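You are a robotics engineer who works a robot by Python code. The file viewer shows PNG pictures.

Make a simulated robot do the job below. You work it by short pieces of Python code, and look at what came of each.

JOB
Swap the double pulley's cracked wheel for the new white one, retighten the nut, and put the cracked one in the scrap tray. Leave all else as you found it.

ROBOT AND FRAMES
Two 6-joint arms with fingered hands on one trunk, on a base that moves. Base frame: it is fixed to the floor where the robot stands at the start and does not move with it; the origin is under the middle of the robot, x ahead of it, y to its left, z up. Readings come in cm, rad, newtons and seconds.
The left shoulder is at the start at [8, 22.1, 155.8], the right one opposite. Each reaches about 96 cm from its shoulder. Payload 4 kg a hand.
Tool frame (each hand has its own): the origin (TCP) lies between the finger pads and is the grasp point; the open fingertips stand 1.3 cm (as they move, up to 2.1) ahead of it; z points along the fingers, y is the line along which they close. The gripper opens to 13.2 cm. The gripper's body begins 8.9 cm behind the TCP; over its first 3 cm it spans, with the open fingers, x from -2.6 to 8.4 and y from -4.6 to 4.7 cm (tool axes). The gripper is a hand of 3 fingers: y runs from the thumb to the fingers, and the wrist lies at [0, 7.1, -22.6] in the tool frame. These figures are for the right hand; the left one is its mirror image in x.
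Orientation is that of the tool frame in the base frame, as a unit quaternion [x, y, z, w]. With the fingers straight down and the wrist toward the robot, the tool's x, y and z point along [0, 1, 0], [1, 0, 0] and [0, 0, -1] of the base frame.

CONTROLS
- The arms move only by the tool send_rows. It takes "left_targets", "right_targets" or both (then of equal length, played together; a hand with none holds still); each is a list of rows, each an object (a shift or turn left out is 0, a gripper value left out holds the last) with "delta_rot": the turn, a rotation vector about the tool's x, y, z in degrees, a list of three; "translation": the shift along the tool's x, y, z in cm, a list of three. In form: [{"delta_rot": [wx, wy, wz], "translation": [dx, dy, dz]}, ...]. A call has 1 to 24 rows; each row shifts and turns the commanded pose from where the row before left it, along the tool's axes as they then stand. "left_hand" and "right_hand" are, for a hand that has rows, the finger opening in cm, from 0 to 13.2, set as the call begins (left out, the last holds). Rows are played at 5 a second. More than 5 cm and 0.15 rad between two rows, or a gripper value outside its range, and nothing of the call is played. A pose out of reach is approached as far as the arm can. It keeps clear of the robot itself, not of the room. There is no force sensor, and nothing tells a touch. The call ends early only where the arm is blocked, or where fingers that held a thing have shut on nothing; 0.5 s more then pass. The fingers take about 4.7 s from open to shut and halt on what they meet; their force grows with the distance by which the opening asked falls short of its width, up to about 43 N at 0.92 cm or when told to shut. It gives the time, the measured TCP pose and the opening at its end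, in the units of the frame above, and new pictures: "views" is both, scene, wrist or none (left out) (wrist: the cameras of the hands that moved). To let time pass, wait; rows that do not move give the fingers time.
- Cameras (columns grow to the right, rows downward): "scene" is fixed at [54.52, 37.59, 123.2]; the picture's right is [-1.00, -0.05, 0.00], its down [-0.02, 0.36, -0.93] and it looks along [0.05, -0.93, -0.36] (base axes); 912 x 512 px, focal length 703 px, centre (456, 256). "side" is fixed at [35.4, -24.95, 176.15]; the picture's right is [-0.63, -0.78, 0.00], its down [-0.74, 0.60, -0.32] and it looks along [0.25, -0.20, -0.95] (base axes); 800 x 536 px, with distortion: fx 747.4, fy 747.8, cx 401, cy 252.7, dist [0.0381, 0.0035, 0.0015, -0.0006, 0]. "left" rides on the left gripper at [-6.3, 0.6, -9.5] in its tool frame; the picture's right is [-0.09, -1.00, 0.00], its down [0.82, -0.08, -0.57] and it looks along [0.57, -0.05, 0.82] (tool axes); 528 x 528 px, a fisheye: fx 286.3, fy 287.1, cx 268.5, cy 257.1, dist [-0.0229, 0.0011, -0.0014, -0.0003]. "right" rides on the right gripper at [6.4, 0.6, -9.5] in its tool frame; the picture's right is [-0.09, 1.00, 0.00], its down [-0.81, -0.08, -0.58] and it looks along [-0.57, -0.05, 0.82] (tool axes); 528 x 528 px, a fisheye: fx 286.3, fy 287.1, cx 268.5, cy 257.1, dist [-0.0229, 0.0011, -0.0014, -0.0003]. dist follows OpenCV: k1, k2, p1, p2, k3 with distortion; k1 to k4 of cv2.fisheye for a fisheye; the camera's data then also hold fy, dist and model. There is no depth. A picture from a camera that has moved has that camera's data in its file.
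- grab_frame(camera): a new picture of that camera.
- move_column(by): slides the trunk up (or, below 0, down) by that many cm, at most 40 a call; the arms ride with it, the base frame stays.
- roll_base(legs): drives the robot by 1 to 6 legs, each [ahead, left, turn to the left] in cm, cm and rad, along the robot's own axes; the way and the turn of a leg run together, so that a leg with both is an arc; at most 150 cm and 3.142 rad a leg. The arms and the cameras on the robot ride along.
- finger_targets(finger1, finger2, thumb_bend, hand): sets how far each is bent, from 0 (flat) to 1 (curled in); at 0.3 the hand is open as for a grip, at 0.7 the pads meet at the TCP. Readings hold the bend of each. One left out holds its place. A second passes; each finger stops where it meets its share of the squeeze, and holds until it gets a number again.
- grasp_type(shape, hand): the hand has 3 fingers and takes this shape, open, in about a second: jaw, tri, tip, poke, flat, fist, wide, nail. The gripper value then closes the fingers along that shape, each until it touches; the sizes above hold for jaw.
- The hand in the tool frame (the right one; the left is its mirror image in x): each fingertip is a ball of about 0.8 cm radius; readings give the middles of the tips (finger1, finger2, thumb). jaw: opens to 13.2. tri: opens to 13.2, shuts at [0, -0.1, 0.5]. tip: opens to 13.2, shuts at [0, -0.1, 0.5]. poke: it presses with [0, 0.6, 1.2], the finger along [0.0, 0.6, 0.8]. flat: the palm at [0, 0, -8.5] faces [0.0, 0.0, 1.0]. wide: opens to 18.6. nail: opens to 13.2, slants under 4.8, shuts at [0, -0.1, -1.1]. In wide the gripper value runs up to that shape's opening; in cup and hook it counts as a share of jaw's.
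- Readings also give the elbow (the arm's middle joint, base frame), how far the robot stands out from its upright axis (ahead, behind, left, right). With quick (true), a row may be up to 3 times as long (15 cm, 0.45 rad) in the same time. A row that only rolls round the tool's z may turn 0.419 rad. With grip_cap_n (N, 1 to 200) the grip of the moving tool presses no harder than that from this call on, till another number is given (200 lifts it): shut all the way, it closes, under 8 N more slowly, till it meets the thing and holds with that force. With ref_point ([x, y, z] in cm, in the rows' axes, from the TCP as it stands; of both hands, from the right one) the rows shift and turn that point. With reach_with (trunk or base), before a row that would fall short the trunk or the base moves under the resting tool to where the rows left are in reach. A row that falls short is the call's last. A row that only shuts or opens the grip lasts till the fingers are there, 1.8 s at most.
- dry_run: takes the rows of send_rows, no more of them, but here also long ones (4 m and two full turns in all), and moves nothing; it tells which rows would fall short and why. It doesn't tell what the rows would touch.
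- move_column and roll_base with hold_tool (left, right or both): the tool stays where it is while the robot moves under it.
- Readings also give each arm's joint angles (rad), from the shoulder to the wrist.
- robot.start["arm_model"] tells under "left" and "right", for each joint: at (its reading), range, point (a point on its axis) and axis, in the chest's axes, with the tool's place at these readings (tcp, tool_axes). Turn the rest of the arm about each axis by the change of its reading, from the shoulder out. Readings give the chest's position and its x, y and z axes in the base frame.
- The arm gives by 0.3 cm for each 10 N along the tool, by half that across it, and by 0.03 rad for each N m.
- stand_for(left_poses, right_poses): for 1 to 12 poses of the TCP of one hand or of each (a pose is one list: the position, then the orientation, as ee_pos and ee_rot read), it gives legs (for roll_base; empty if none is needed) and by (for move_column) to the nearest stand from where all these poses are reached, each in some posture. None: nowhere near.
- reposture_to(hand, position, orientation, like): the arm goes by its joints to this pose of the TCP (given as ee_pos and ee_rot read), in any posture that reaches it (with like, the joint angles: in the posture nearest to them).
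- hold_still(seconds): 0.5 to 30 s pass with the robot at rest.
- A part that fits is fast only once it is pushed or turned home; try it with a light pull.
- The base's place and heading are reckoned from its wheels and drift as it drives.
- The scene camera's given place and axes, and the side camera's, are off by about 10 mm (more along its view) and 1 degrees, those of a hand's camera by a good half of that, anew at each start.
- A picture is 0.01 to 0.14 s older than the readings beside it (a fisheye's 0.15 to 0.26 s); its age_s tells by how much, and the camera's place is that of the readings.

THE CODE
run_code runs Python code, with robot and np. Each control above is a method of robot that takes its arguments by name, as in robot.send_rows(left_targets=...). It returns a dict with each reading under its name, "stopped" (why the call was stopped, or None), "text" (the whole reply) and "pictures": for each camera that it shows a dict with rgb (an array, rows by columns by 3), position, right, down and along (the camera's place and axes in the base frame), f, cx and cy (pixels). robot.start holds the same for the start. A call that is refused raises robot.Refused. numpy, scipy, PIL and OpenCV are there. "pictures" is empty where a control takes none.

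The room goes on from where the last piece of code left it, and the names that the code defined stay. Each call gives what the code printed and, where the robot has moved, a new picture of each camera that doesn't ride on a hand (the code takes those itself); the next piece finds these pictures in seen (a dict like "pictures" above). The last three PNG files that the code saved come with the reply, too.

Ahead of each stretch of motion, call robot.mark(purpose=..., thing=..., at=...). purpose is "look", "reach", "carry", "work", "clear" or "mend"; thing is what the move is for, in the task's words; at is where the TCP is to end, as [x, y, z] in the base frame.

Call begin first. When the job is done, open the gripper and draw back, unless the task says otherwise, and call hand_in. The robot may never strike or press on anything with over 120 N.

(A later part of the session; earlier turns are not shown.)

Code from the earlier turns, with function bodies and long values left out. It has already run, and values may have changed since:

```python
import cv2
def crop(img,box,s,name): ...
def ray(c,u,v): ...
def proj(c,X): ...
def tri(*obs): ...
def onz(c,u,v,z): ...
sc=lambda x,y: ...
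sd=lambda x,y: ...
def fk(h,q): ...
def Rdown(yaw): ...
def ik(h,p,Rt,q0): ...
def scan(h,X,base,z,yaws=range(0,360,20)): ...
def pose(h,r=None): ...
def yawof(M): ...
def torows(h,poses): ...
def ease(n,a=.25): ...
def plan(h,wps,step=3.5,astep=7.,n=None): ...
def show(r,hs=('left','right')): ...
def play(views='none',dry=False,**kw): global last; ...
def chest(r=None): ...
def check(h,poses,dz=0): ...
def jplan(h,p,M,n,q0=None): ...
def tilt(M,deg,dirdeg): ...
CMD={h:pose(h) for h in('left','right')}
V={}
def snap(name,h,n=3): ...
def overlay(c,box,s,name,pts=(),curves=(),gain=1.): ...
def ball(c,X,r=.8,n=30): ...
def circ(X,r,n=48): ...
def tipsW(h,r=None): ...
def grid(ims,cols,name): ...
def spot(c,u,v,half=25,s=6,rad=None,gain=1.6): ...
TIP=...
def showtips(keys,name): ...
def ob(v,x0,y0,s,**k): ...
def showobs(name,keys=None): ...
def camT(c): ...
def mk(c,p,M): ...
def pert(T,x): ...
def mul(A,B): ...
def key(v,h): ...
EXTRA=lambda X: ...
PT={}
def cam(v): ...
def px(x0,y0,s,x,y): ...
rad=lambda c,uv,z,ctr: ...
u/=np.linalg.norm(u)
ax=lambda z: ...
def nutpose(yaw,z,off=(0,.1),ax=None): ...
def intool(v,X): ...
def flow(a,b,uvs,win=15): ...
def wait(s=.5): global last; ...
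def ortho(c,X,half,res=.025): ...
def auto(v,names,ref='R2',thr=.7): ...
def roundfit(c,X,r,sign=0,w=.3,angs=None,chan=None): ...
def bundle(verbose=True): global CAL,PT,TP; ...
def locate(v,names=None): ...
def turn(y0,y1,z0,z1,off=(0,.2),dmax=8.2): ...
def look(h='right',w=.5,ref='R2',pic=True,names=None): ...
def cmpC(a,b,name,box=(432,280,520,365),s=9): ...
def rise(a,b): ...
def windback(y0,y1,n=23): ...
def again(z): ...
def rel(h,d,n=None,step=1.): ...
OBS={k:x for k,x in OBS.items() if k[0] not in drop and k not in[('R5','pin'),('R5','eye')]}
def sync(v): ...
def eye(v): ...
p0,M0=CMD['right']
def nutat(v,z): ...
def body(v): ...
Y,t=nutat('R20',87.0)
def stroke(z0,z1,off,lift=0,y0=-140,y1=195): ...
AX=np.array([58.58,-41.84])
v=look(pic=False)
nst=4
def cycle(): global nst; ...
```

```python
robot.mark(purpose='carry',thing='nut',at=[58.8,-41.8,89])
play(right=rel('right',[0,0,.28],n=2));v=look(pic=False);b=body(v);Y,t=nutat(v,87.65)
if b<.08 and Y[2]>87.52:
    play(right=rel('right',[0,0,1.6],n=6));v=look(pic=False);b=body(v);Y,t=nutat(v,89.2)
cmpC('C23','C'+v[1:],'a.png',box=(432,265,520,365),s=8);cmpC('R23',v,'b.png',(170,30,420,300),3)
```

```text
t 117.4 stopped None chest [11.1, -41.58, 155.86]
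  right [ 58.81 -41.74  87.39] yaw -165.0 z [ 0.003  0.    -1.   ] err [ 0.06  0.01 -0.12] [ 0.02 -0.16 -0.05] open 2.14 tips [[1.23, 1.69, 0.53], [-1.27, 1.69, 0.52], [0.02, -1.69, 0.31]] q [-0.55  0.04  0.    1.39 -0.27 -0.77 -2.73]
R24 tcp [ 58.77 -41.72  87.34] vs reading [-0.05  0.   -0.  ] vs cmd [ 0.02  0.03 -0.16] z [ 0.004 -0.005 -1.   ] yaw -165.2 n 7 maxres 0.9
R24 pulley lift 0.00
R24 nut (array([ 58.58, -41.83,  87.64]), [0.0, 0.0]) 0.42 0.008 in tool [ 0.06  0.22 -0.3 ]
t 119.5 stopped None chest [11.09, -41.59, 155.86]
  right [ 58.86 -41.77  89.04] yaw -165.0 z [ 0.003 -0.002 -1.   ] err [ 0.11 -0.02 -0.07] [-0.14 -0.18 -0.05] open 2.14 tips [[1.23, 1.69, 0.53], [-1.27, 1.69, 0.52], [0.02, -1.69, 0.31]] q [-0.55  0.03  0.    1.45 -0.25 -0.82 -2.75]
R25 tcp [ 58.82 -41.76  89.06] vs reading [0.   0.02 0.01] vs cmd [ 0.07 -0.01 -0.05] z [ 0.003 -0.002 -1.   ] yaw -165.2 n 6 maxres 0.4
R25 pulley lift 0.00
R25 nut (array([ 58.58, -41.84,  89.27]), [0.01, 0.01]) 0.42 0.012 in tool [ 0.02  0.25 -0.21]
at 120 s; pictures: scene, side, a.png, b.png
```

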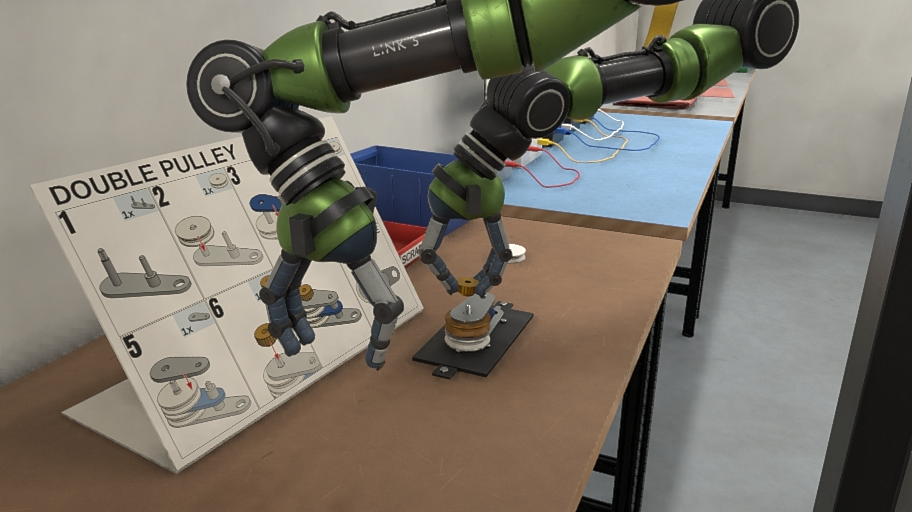

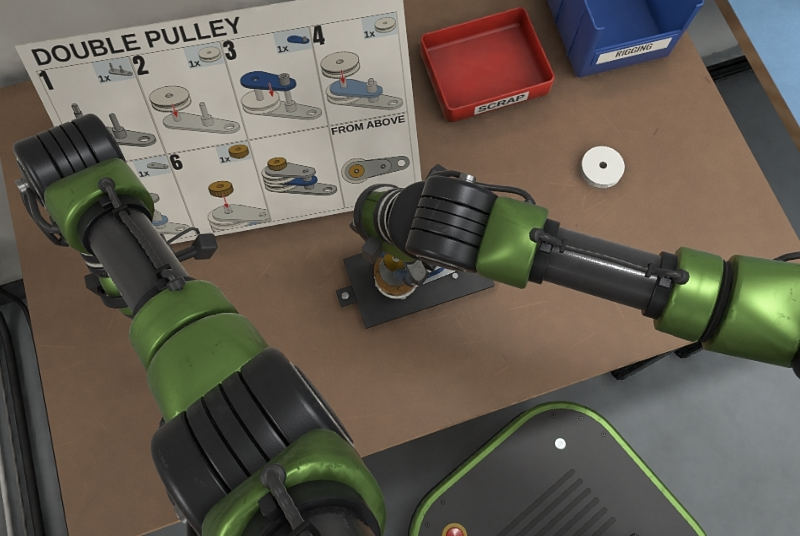

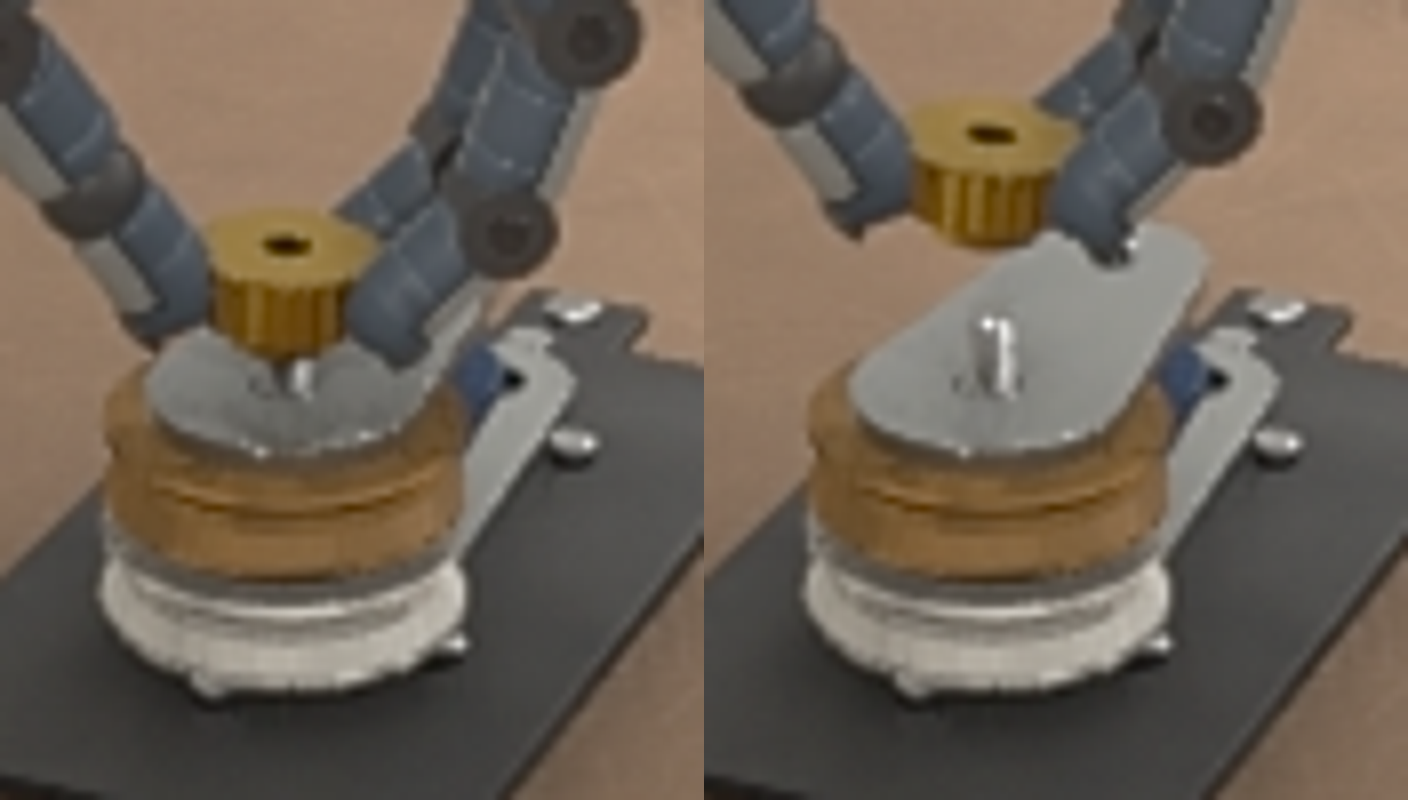

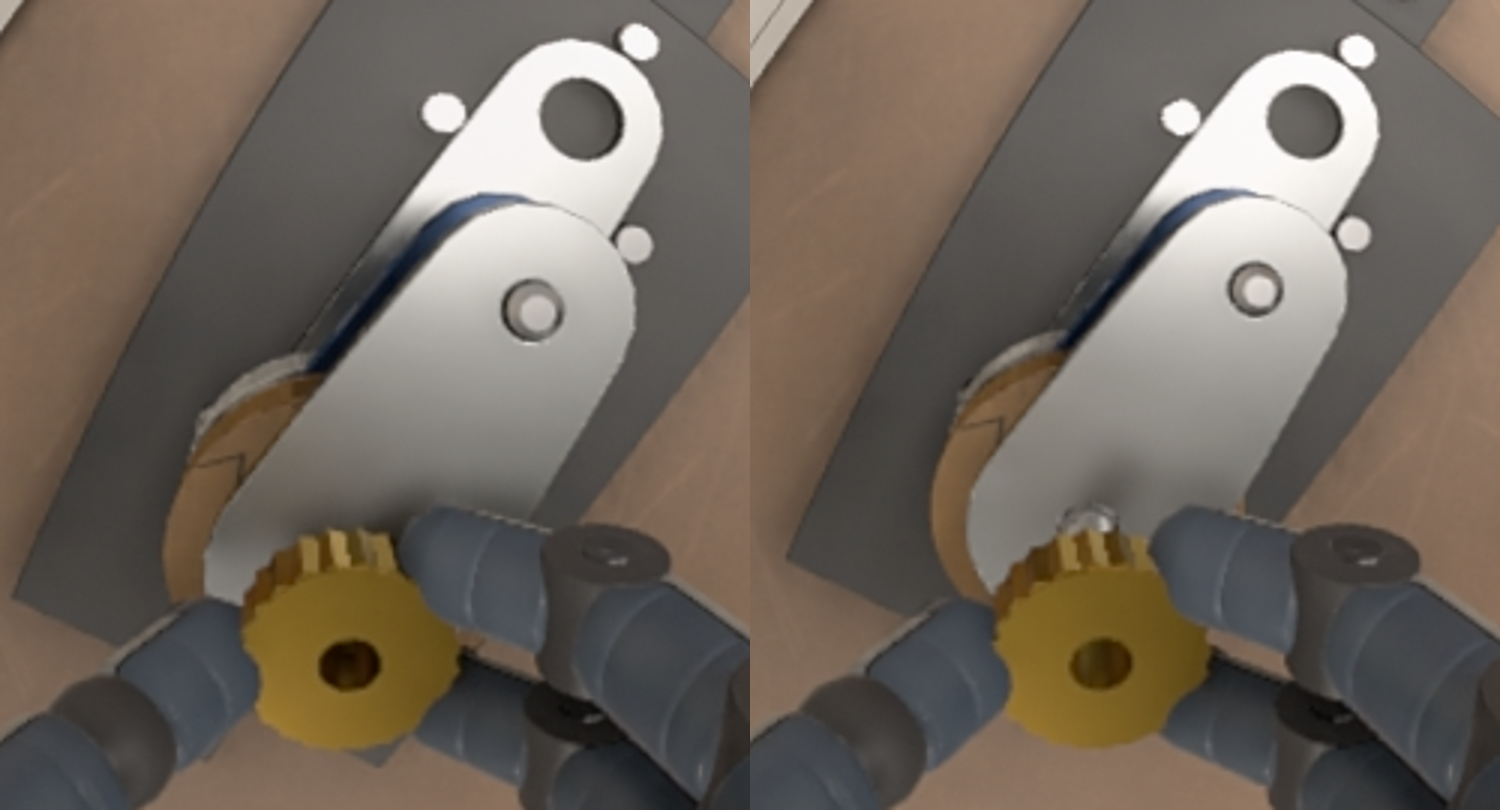

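```python
sync('R25');NP=np.array([46.5,-63.5])
pr=plan('right',[([55,-49,89.6],Rdown(180)),([47.2,-62,85],Rdown(148)),([46.5,-63.5,82.1],Rdown(145))],step=[2.8,2.8,1.3]);check('right',pr);play(right=pr,dry=True)
robot.mark(purpose='carry',thing='nut',at=[46.5,-63.5,81.6])
play(right=pr);v=look(pic=False)
def nutat(v,X0):
    cv='C'+v[1:];X0=[AX[0],AX[1],X0] if np.isscalar(X0) else X0
    X,rr,e=roundfit(cam(v),X0,.43,1,.22)
    u0,v0=np.round(proj(cam(cv),X)[0]).astype(int)-8
    g=V[cv]['rgb'][v0+3:v0+13,u0:u0+16].astype(float).sum(2);wt=np.clip(np.median(g)*.8-g,0,None);yy,xx=np.mgrid[:10,:16];wt*=(abs(xx-8)<5)*(yy<8);k=np.unravel_index(wt.argmax(),wt.shape);wt*=(abs(yy-k[0])<3)
    uvC=(u0+(wt*xx).sum()/wt.sum(),v0+3+(wt*yy).sum()/wt.sum())
    Y=tri((cam(cv),*uvC),(cam(v),*proj(cam(v),X)[0]));t=intool(v,Y[0]);print(v,'nut',Y,rr.round(2),e.round(3),'in tool',t.round(2));return Y[0],t
p,M=cam(v)['T'];nutat(v,p+M@[.04,.22,-.24])
cv='C'+v[1:];crop(V[cv]['rgb'],(480,215,620,305),9,'a.png');crop(V[v]['rgb'],(0,0,528,528),2,'b.png')
Wn=PT['new'];overlay(cam(cv),(485,238,531,268),20,'c.png',curves=[circ(Wn,2.92),circ(Wn-[0,0,1.4],2.92)])
```

```text
right n 14 max err 0.000 elbow min 1.47 j5 max 0.91 j6 -2.73 -1.99 end [-0.19 -0.33  0.    1.58 -0.67 -0.83 -1.99]
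[14] every row is in reach
right fingertips at the last pose, as now bent (base frame): [[44.4, -63.5, 81.6], [45.8, -61.6, 81.6], [47.9, -64.5, 81.8]]
t 123.9 stopped None chest [10.93, -41.79, 155.79]
  right [ 46.55 -63.54  82.  ] yaw 145.3 z [-0.01   0.002 -1.   ] err [ 0.05 -0.04 -0.1 ] [0.09 0.57 0.28] open 2.14 tips [[1.23, 1.69, 0.53], [-1.16, 1.57, 0.46], [0.02, -1.69, 0.31]] q [-0.19 -0.34  0.    1.58 -0.66 -0.84 -2.  ]
R26 tcp [ 46.58 -63.53  82.14] vs reading [0.06 0.01 0.13] vs cmd [ 0.08 -0.03  0.04] z [-0.004  0.002 -1.   ] yaw 145.3 n 5 maxres 0.9
R26 nut (array([ 46.45, -63.4 ,  82.29]), [0.04, 0.04]) 0.42 0.011 in tool [-0.03  0.18 -0.15]
at 124 s; pictures: scene, side, a.png, b.png, c.png
```

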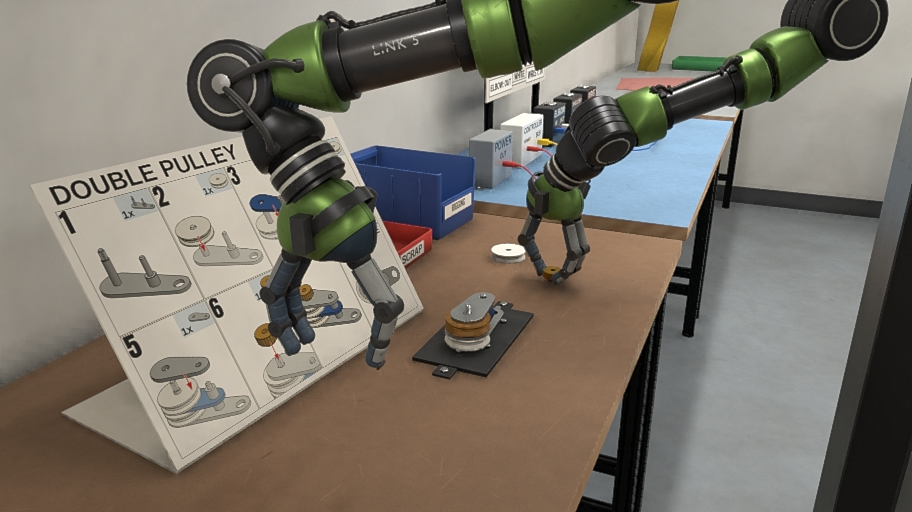

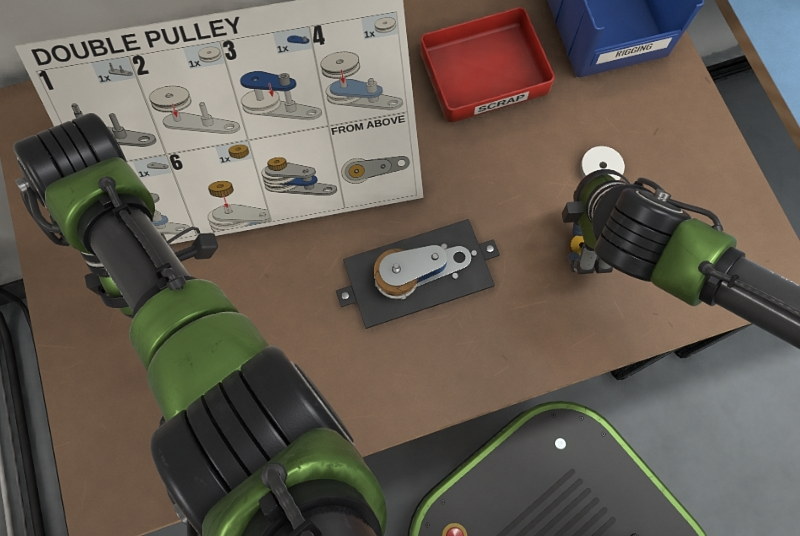

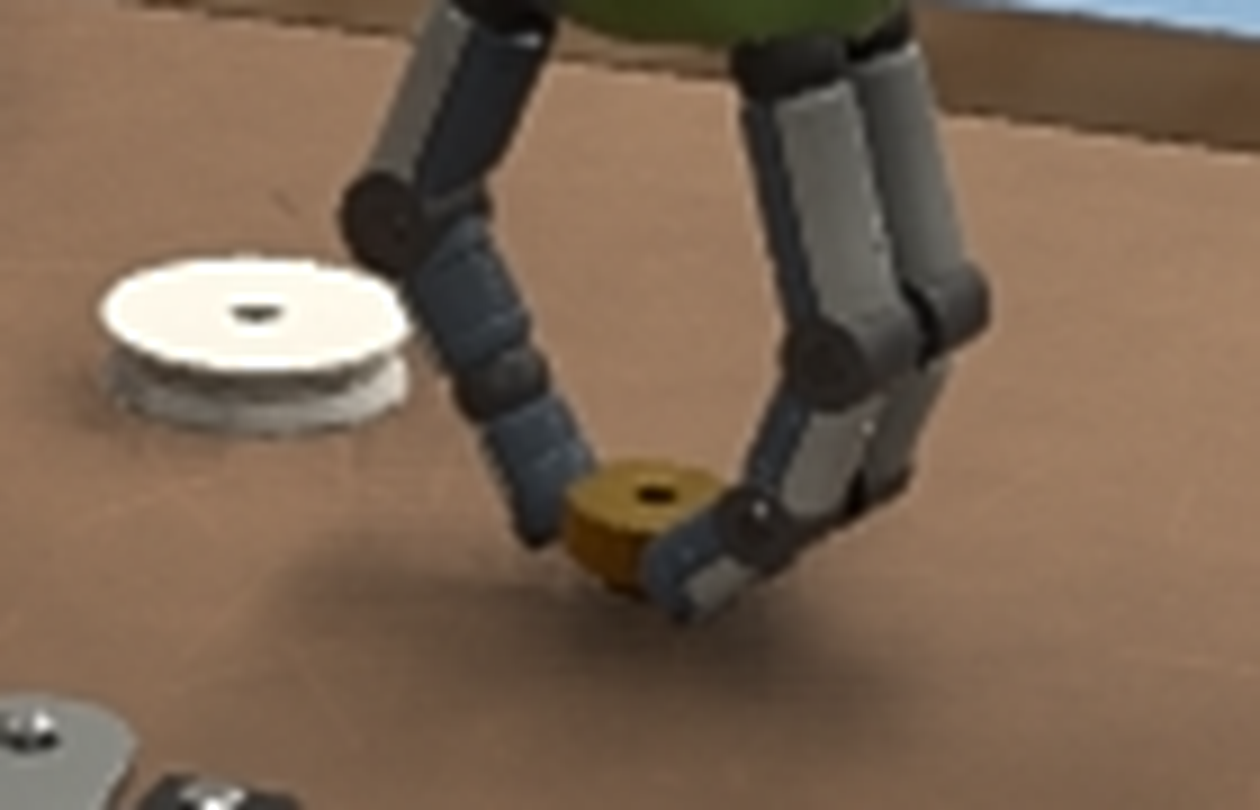

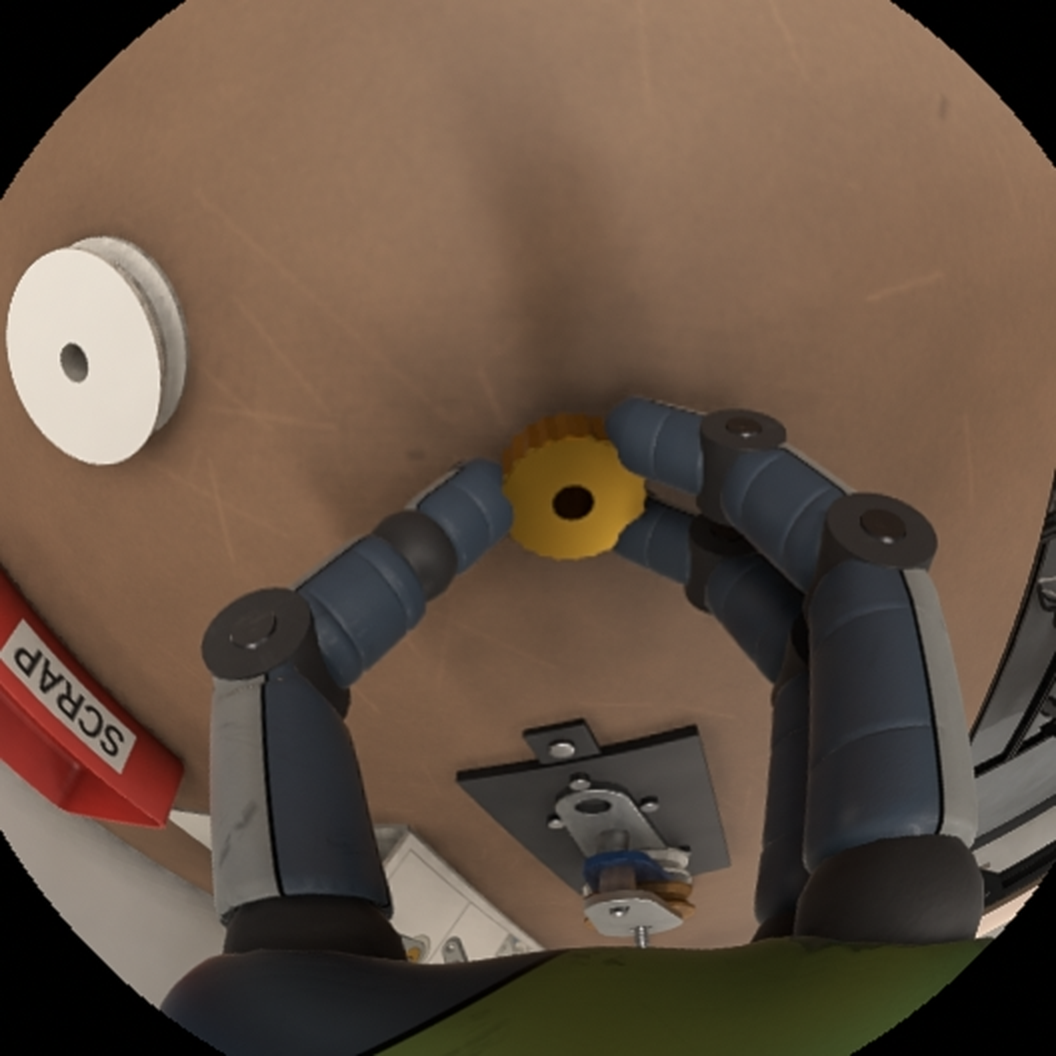

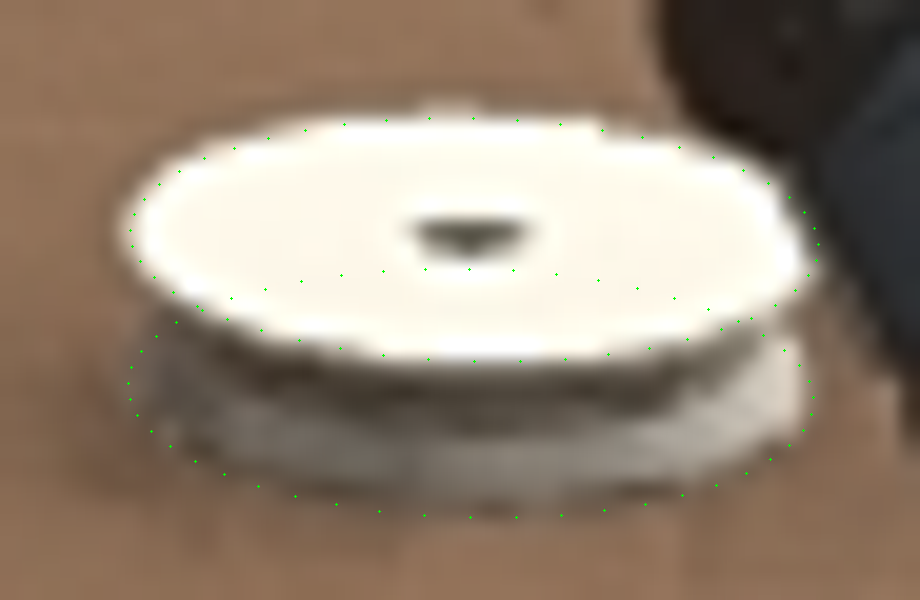

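```python
sync(v)
play(right=plan('right',[([46.58,-63.53,81.68],Rdown(145.3))],n=3))
robot.mark(purpose='clear',thing='nut',at=[46.6,-63.5,87])
play(right=[CMD['right']],right_hand=4.5)
v=look(pic=False);NUT,t=nutat(v,[46.45,-63.4,81.87]);crop(V[v]['rgb'],(130,120,430,340),4,'b.png')
ob('R26',0,0,2,new=(73.5,362))
CMD['left']=pose('left')
G=np.r_[AX+u*4.2,0];YW=-20.5
for z in(85.2,87,88,89,90): print(z,end=' ');check('left',[(G+[0,0,z],Rdown(YW))])
pl=plan('left',[([64,-30,90],Rdown(YW)),(G+[0,0,88],Rdown(YW))]);check('left',pl);play(left=pl,dry=True)
c=cam('S'+v[1:]);grid([ortho(c,[57.5,-44.5,84.95],7,.02)[::-1],ortho(cam('R25'),[57.5,-44.5,84.95],7,.02)[::-1]],2,'a.png')
```

```text
t 125.3 stopped None chest [10.94, -41.79, 155.79]
  right [ 46.46 -63.45  81.73] yaw 145.3 z [-0.     0.004 -1.   ] err [-0.12  0.08  0.05] [ 0.26  0.   -0.02] open 2.14 tips [[1.23, 1.69, 0.53], [-1.16, 1.57, 0.46], [0.02, -1.69, 0.31]] q [-0.2  -0.33  0.    1.57 -0.67 -0.83 -1.98]
t 126.4 stopped None chest [10.92, -41.79, 155.79]
  right [ 46.45 -63.45  81.74] yaw 145.4 z [-0.     0.004 -1.   ] err [-0.13  0.08  0.06] [0.26 0.   0.14] open 4.54 tips [[1.21, 2.95, 0.51], [-1.26, 2.94, 0.5], [-0.08, -3.11, 0.41]] q [-0.2  -0.33  0.    1.57 -0.67 -0.82 -1.98]
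R27 tcp [ 46.55 -63.46  81.69] vs reading [ 0.1  -0.01  0.05] vs cmd [-0.03  0.07  0.01] z [ 0.002  0.002 -1.   ] yaw 145.3 n 5 maxres 0.9
R27 nut (array([ 46.5 , -63.4 ,  81.67]), [0.03, 0.03]) 0.41 0.007 in tool [-0.02  0.08  0.02]
85.2 left n 1 max err 0.000 elbow min 0.37 j5 max 1.72 j6 0.18 0.18 end [-0.56  0.66  0.    0.37  0.13 -1.72  0.18]
87 left n 1 max err 0.000 elbow min 0.61 j5 max 1.86 j6 0.2 0.2 end [-0.56  0.57  0.    0.61  0.14 -1.86  0.2 ]
88 left n 1 max err 0.000 elbow min 0.69 j5 max 1.91 j6 0.21 0.21 end [-0.56  0.54  0.    0.69  0.14 -1.91  0.21]
89 left n 1 max err 0.000 elbow min 0.76 j5 max 1.96 j6 0.22 0.22 end [-0.56  0.52  0.    0.76  0.14 -1.96  0.22]
90 left n 1 max err 0.000 elbow min 0.82 j5 max 2.01 j6 0.22 0.22 end [-0.56  0.5   0.    0.82  0.15 -2.01  0.22]
left n 11 max err 0.006 elbow min 0.69 j5 max 2.01 j6 -0.35 0.21 end [-0.56  0.54  0.    0.69  0.14 -1.91  0.21]
[11] every row is in reach
left fingertips at the last pose, as now bent (base frame): [[60.4, -48.2, 87.4], [61.3, -46.0, 87.4], [53.3, -44.3, 87.5]]
at 127 s; pictures: scene, side, b.png, a.png
```

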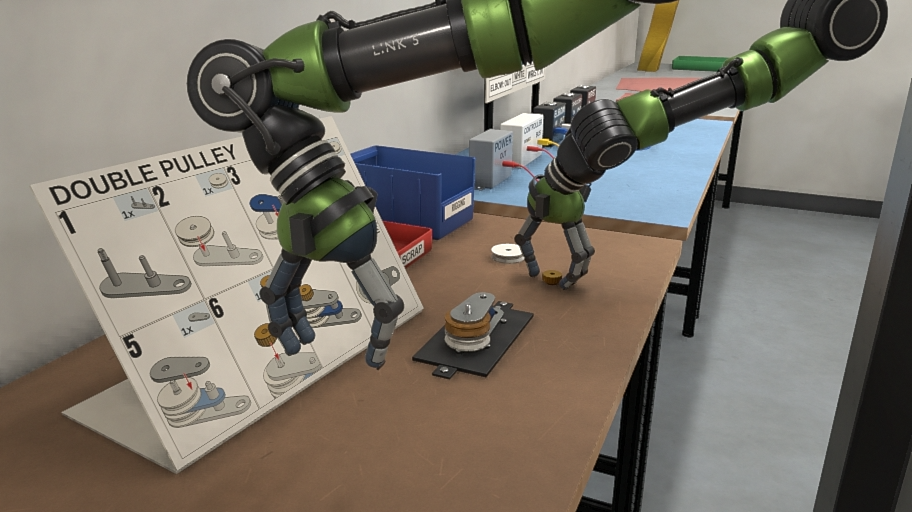

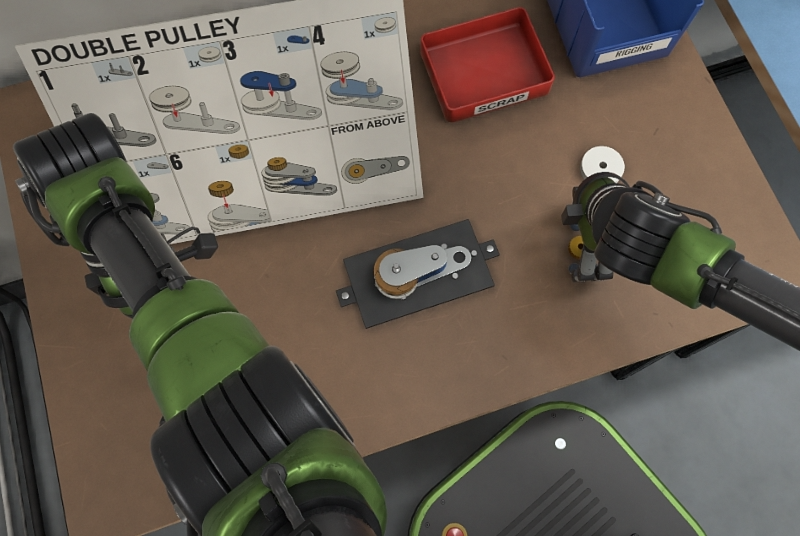

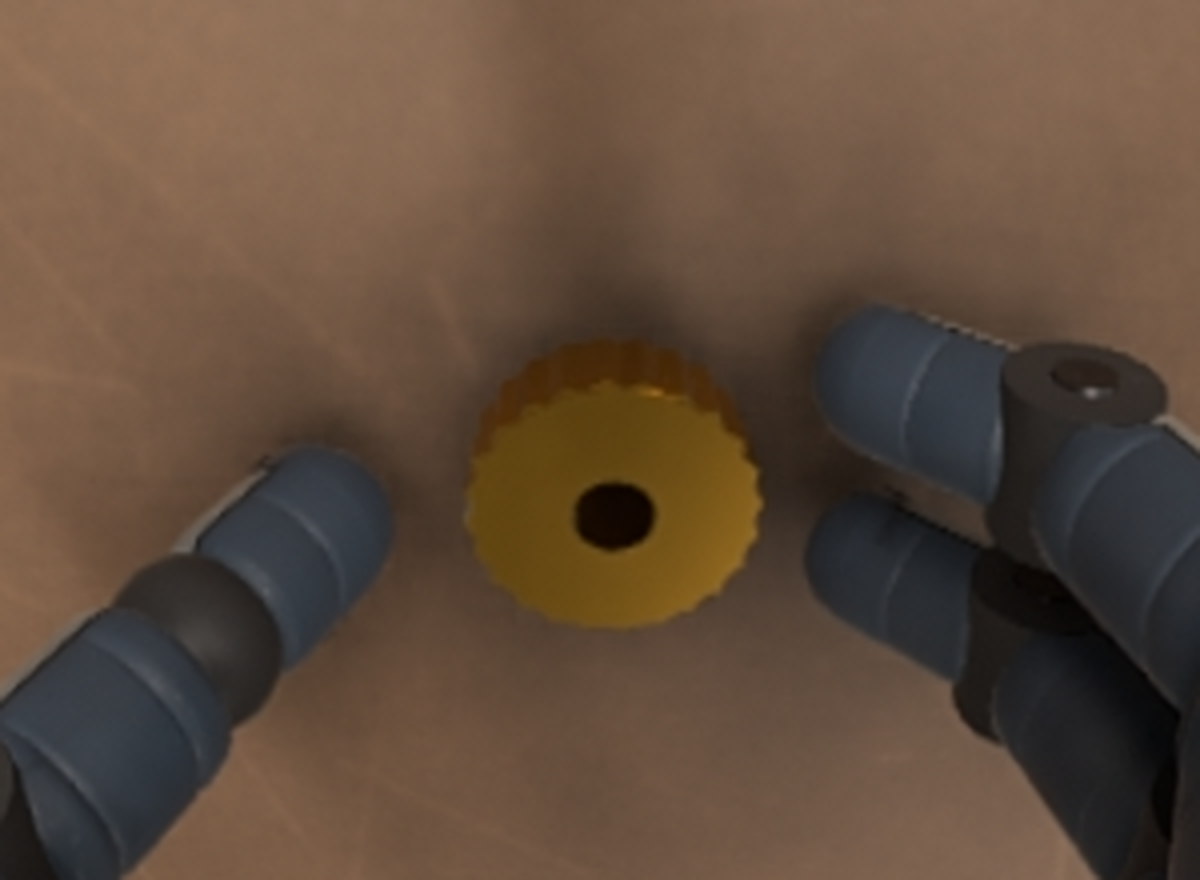

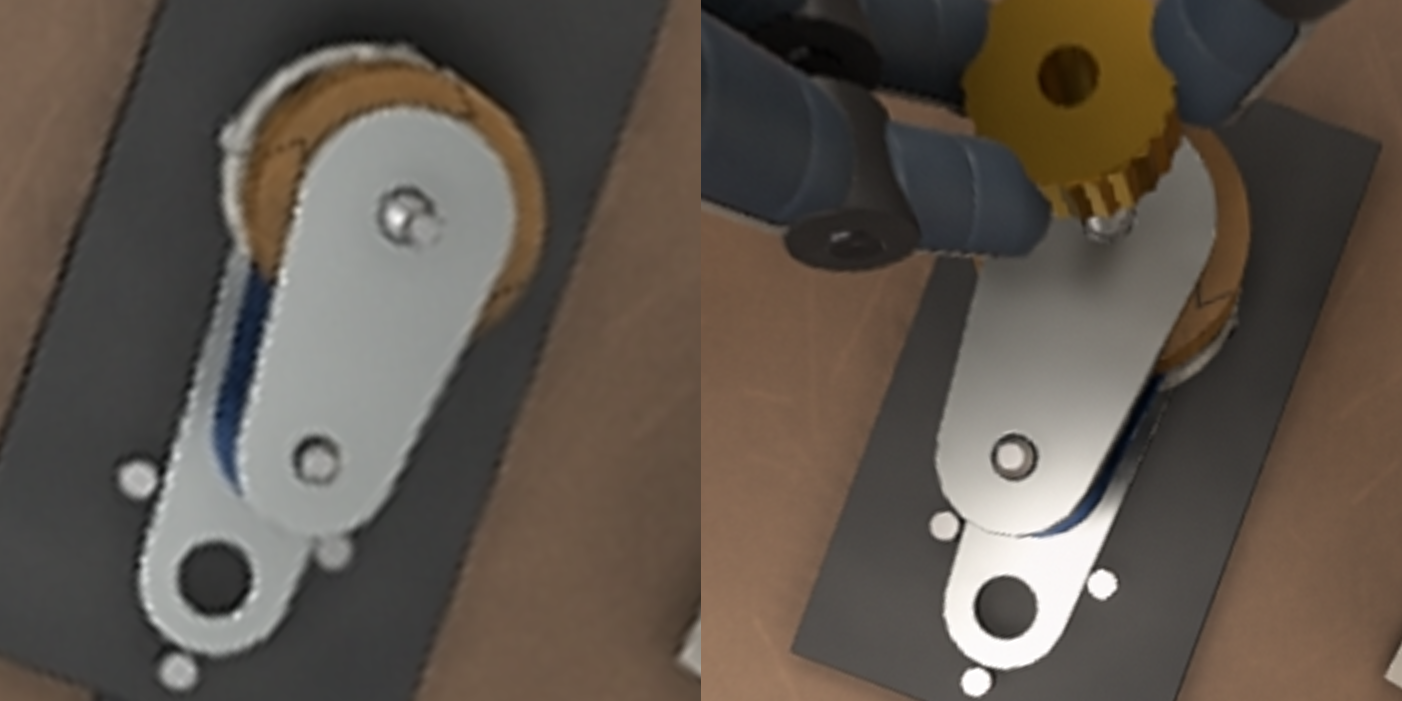

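```python
sync('R27')
pl=plan('left',[([64,-30,89.7],Rdown(YW)),(G+[0,0,88],Rdown(YW))],n=13);pr=plan('right',[([46.55,-63.46,84],Rdown(145.3)),([46,-64,87.5],Rdown(147))],n=13)
robot.mark(purpose='reach',thing='top plate of the pulley',at=(G+[0,0,85.3]).round(1).tolist())
play(left=pl,right=pr,left_hand=5.6,right_hand=8.0)
v=look('left',ref='R2')
crop(V[v]['rgb'],(110,40,430,320),4,'a.png')
```

```text
t 130.1 stopped None chest [10.92, -41.76, 155.85]
  left [ 57.23 -45.85  88.13] yaw -20.7 z [-0.001  0.002 -1.   ] err [ 0.12 -0.07  0.13] [ 0.09  0.07 -0.18] open 5.6 tips [[-1.24, 3.65, 0.47], [1.24, 3.58, 0.45], [0.01, -3.67, 0.41]] q [-0.56  0.52  0.    0.72  0.14 -1.93  0.21]
  right [ 45.86 -64.11  87.34] yaw 146.6 z [-0.002 -0.001 -1.   ] err [-0.14 -0.11 -0.16] [-0.05  0.1  -0.38] open 7.91 tips [[1.21, 4.86, 0.47], [-1.27, 4.71, 0.61], [0.03, -4.92, 0.44]] q [-0.18 -0.4   0.    1.79 -0.58 -0.93 -2.14]
L28 tcp [ 57.19 -45.73  88.05] vs reading [-0.02  0.09  0.02] vs cmd [0.08 0.05 0.05] z [ 0.003 -0.006 -1.   ] yaw -20.3 n 9 maxres 1.2
at 131 s; pictures: scene, side, b.png, c.png, a.png
```

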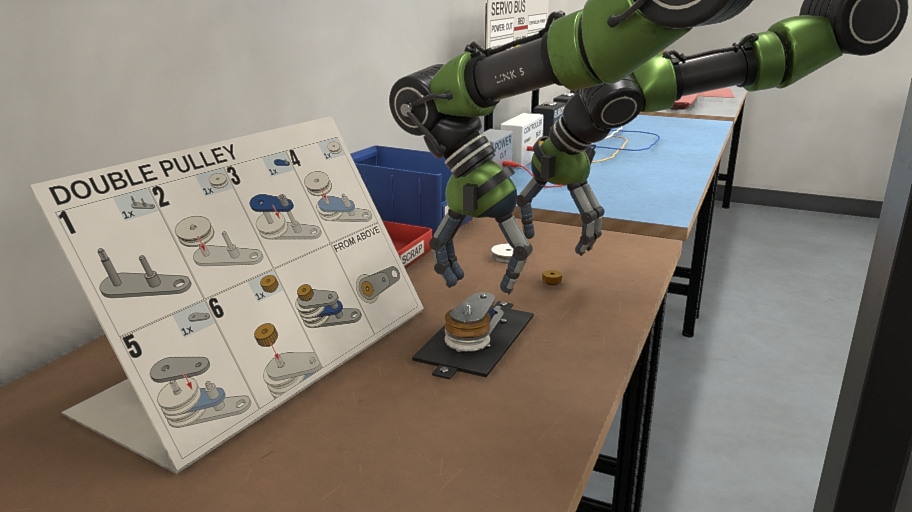

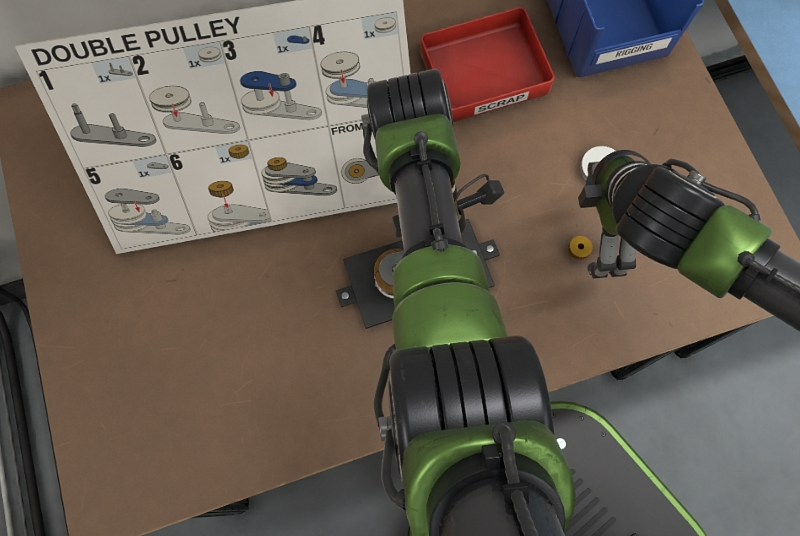

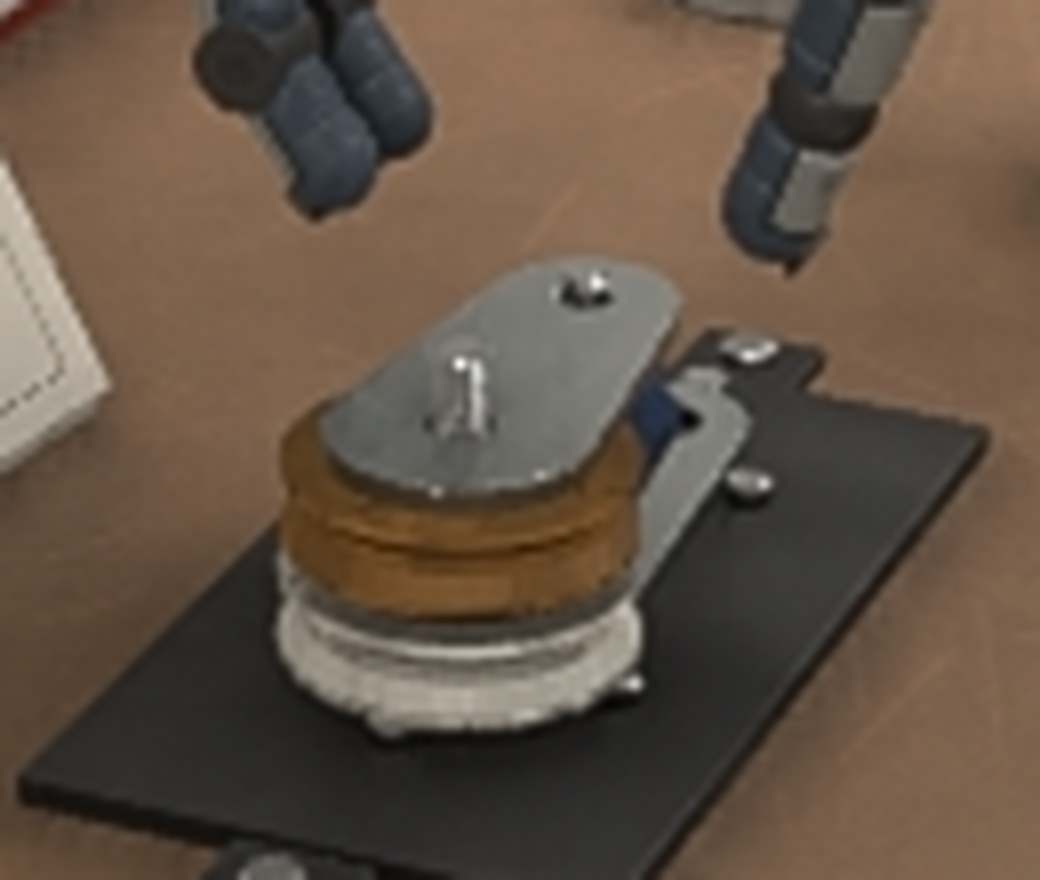

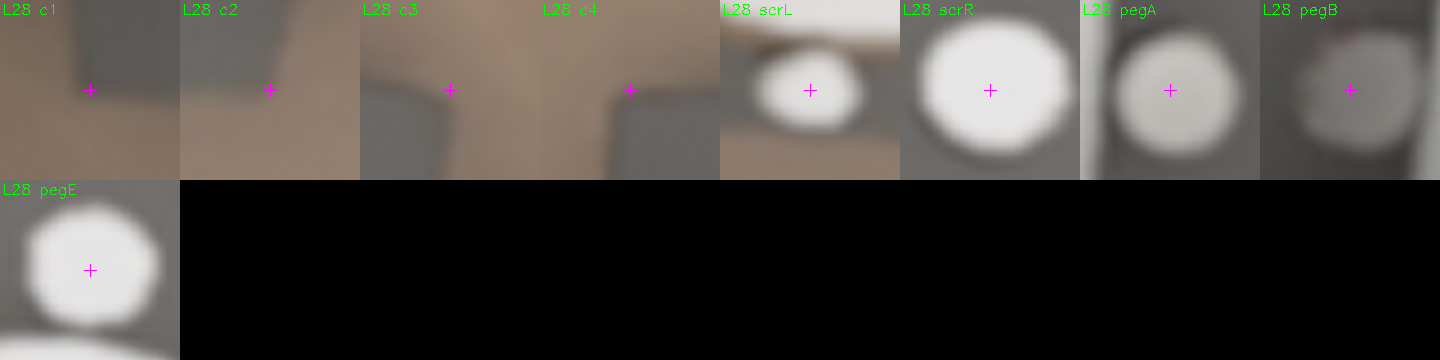

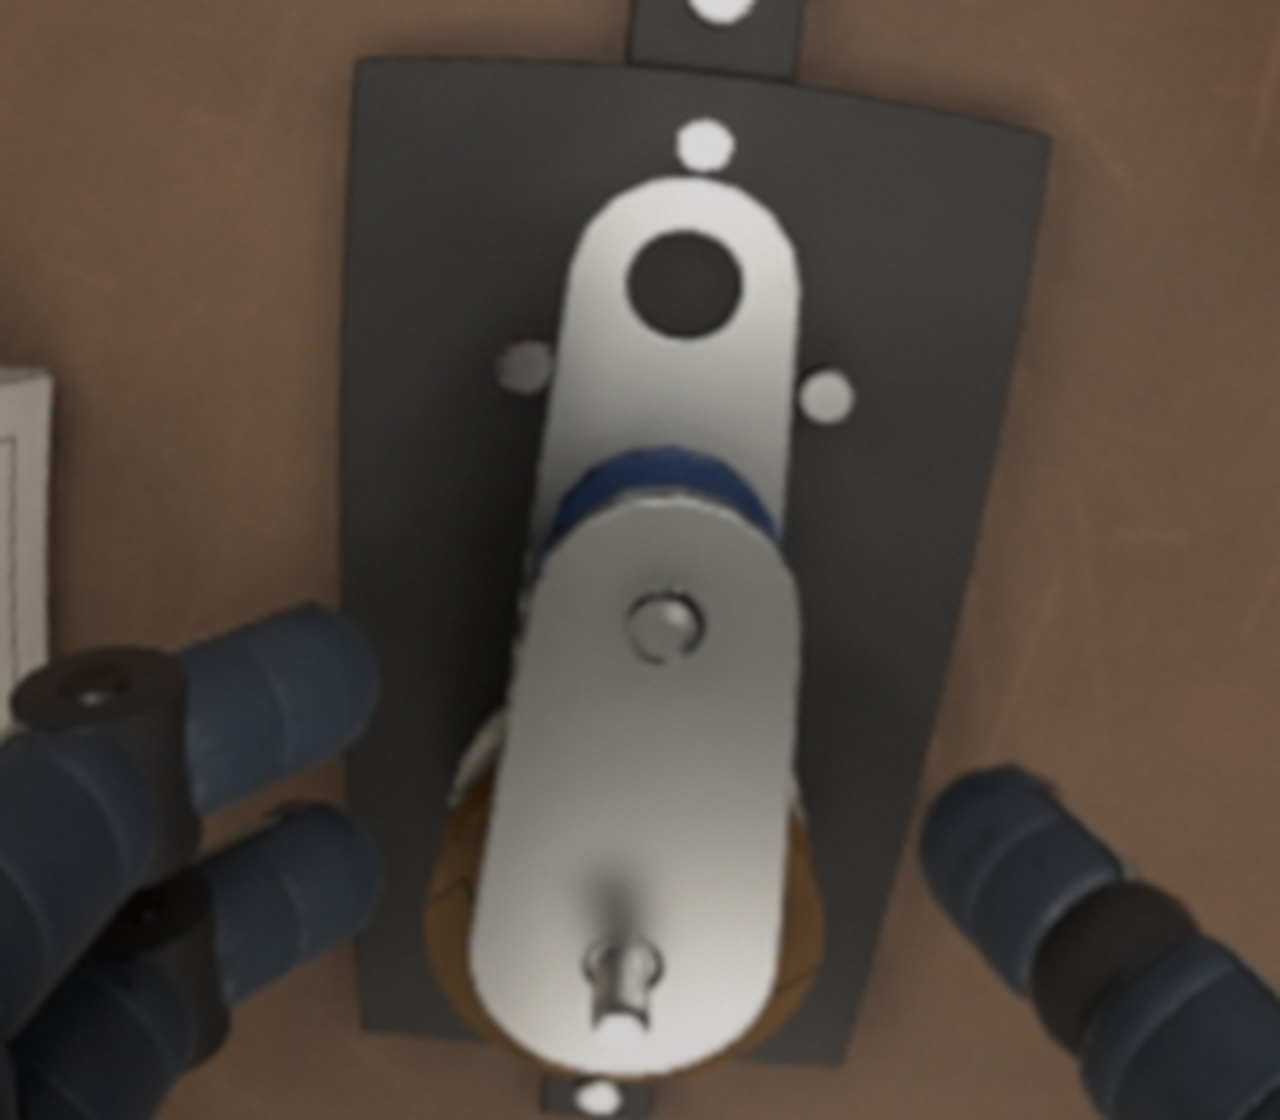

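```python
for n,d in dict(c1=(-1.7,.7),c2=(0,1),c3=(.3,.6),c4=(-2.2,.2),scrR=(.6,-.4),pegA=(.6,.4),pegB=(1.2,0),pegE=(.1,-.5)).items(): OBS[('L28',n)]+=d
TIP[('L28','left')]=[px(110,40,4,302,679),px(110,40,4,314,873),px(110,40,4,992,840)]
TIP[('C28','left')]=[px(410,260,8,384,111),px(410,260,8,331,165),px(410,260,8,770,214)]
showtips([('L28','left'),('C28','left')],'a.png')
ob('L28',110,40,4,h2=(665,627),h1=(623,966))
OBS[('R25','h2')]=proj(cam('R25'),[57.5+(313-350)*.02,-44.5-(457-350)*.02,84.95])[0]
OBS[('S27','h2')]=proj(cam('S27'),[57.5+(317-350)*.02,-44.5-(460-350)*.02,84.95])[0]
OBS[('S27','h1')]=proj(cam('S27'),[57.5+(406-350)*.02,-44.5-(215-350)*.02,84.95])[0]
ob('C28',410,260,8,h1=(460,424))
keep=['C1','S1','R1','R2','R4','R6','R7','R8','R10','R17','R25','R26','L28','S27','C28','R3']
OBS={k:x for k,x in OBS.items() if k[0] in keep}
OLDTP=dict(TP);bundle(['L28','S27','C28','R26','R25']);TP={**OLDTP,**TP}
print(PT['h1'],PT['h2'],intool('L28',PT['h1']),intool('L28',PT['h2']))
```

```text
C28 {'h1': 0.3}
L28 {'c1': 0.9, 'c2': 0.7, 'c3': 0.2, 'c4': 0.5, 'scrL': 0.2, 'scrR': 0.2, 'pegA': 0.3, 'pegB': 0.2, 'pegE': 0.1, 'h2': 0.2, 'h1': 0.1}
R25 {'c1': 0.2, 'c3': 0.1, 'scrR': 0.1, 'pegA': 0.1, 'pegB': 0.4, 'pegE': 0.1, 'h2': 0.2}
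R26 {'c2': 0.2, 'scrR': 0.3, 'pegA': 0.2, 'pegB': 0.1, 'pegE': 0.4, 'new': 0.1}
S27 {'h2': 0.1, 'h1': 0.3}
[[ 0.079 -0.231 -0.166  0.008  0.001  0.006]
 [ 0.2    0.107  0.196 -0.005  0.002 -0.004]]
c1 [ 65.18 -37.97  80.56] [0.05 0.05 0.06]
new [ 53.17 -73.95  81.48] [0.09 0.09 0.09]
nut [ 58.49 -41.81  86.61] [0.04 0.04 0.06]
pin [ 56.67 -46.65  85.25] [0.04 0.04 0.07]
(29.5, 'right') [ 58.86 -41.84  86.62] [ 0.01 -0.04  0.04] [ 0.    -0.001 -1.   ]
(38.6, 'right') [ 58.84 -41.81  86.68] [ 0.06  0.03 -0.02] [-0.001  0.001 -1.   ]
(76.7, 'right') [ 58.77 -42.17  86.72] [ 0.09 -0.08  0.04] [ 0.004 -0.004 -1.   ]
(120.0, 'right') [ 58.89 -41.8   89.07] [ 0.07 -0.02  0.02] [ 0.003 -0.001 -1.   ]
(124.4, 'right') [ 46.56 -63.56  82.2 ] [ 0.04 -0.01  0.2 ] [-0.007  0.003 -1.   ]
(130.6, 'left') [ 57.15 -45.74  87.9 ] [-0.06  0.08 -0.13] [-0.002 -0.004 -1.   ]
[ 58.56491033 -41.81946145  84.90517875] [ 56.73463474 -46.6479147   85.0183659 ] [ 4.18386828 -0.0520508   2.97821938] [-0.98023717 -0.07402818  2.88759554]
at 131 s; pictures: a.png
```

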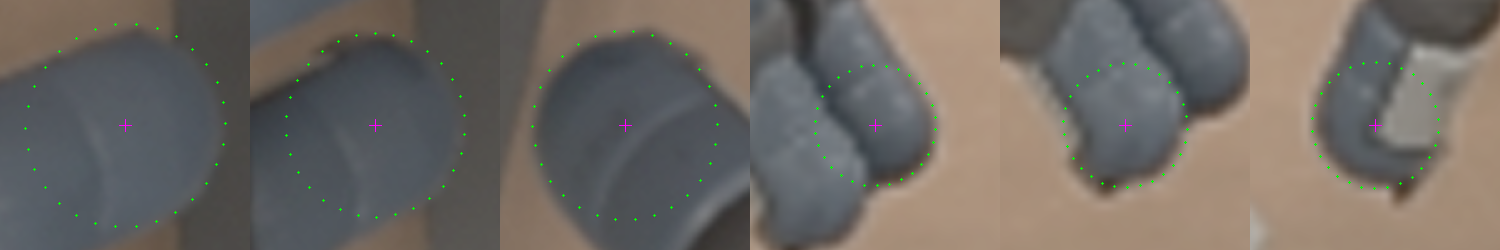

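```python
import scipy.optimize as so,time
def least_squares(f,x0,**k):
    if len(x0)>40:
        t=time.time();x=np.array(x0,float)
        for it in range(12):
            r=f(x);J=np.array([(f(x+1e-5*e)-r)/1e-5 for e in np.eye(len(x))]).T;wt=(1+(r/2)**2)**-.25
            dx=np.linalg.lstsq(J*wt[:,None],-r*wt,rcond=None)[0];x+=dx
            if abs(dx).max()<3e-3: break
        print('iters',it,'cost',(r*wt)@(r*wt),len(r),round(time.time()-t))
        return so.OptimizeResult(x=x,jac=J*wt[:,None],fun=r)
    return so.least_squares(f,x0,**k)
OLDTP=dict(TP);bundle(['L28','S27','C28','R26','R25','R4','R6','R7','R2']);TP={**OLDTP,**TP}
print(PT['h1'],PT['h2'],intool('L28',PT['h1']),intool('L28',PT['h2']))
ax=lambda z:[PT['h1'][0],PT['h1'][1],z];ax2=lambda z:[PT['h2'][0],PT['h2'][1],z]
overlay(cam('C28'),(435,285,505,345),16,'a.png',curves=[circ(ax(85.0),2.1),circ(ax2(85.0),1.55),circ(ax(84.55),2.1),circ(ax(84.45),2.9)],gain=1.4)
```

```text
iters 3 cost 121.57439512126325 430 1
C28 {'h1': 0.2}
L28 {'c1': 0.7, 'c2': 0.6, 'c3': 0.2, 'c4': 0.4, 'scrL': 0.4, 'scrR': 0.1, 'pegA': 0.3, 'pegB': 0.2, 'pegE': 0.1, 'h2': 0.1, 'h1': 0.1}
R2 {'nut': 0.4, 'pin': 0.5, 'scrL': 0.3, 'scrR': 0.3, 'c1': 0.3, 'c2': 0.4, 'c3': 0.4, 'c4': 0.2, 'pegE': 0.1, 'pegB': 0.1, 'eye': 0.1, 'bR': 0.4}
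R25 {'c1': 0.2, 'c3': 0.1, 'scrR': 0.1, 'pegA': 0.1, 'pegB': 0.3, 'pegE': 0.1, 'h2': 0.1}
R26 {'c2': 0.2, 'scrR': 0.3, 'pegA': 0.2, 'pegB': 0.1, 'pegE': 0.3, 'new': 0.0}
R4 {'pin': 0.2, 'scrR': 0.2, 'c1': 0.2, 'c2': 0.2, 'c3': 0.0, 'pegE': 0.3, 'pegB': 0.3, 'eye': 0.1, 'nut': 0.1}
R6 {'c1': 0.6, 'c2': 0.4, 'c3': 0.2, 'scrL': 0.3, 'scrR': 0.4}
R7 {'c2': 0.3, 'c3': 0.1, 'c4': 1.0, 'scrR': 0.1, 'pegA': 0.4, 'pegE': 0.2}
S27 {'h2': 0.0, 'h1': 0.2}
[[ 0.256 -0.35  -0.278  0.008 -0.004  0.005]
 [ 0.219  0.171  0.18  -0.002 -0.    -0.006]]
c1 [ 65.28 -37.93  80.55] [0.04 0.04 0.05]
new [ 53.21 -74.11  81.43] [0.08 0.08 0.08]
nut [ 58.58 -41.81  86.67] [0.04 0.04 0.06]
pin [ 56.72 -46.69  85.29] [0.04 0.03 0.06]
(29.5, 'right') [ 58.78 -41.81  86.59] [-0.07 -0.01  0.01] [ 0.    -0.001 -1.   ]
(38.6, 'right') [ 58.78 -41.84  86.65] [-0.01  0.   -0.04] [-0.001  0.001 -1.   ]
(76.7, 'right') [ 58.69 -42.15  86.69] [ 0.02 -0.06  0.01] [ 0.003 -0.005 -1.   ]
(120.0, 'right') [ 58.82 -41.78  89.06] [0.   0.   0.01] [ 0.003 -0.002 -1.   ]
(124.4, 'right') [ 46.53 -63.54  82.05] [0.   0.01 0.05] [-0.007  0.002 -1.   ]
(130.6, 'left') [ 57.18 -45.8   88.  ] [-0.04  0.02 -0.04] [-0.    -0.002 -1.   ]
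[ 58.618142   -41.83584785  84.95553343] [ 56.784118   -46.69547909  85.0850751 ] [ 4.22534165 -0.04800828  3.02959116] [-0.96914832 -0.05676103  2.91280876]
at 131 s; pictures: a.png
```

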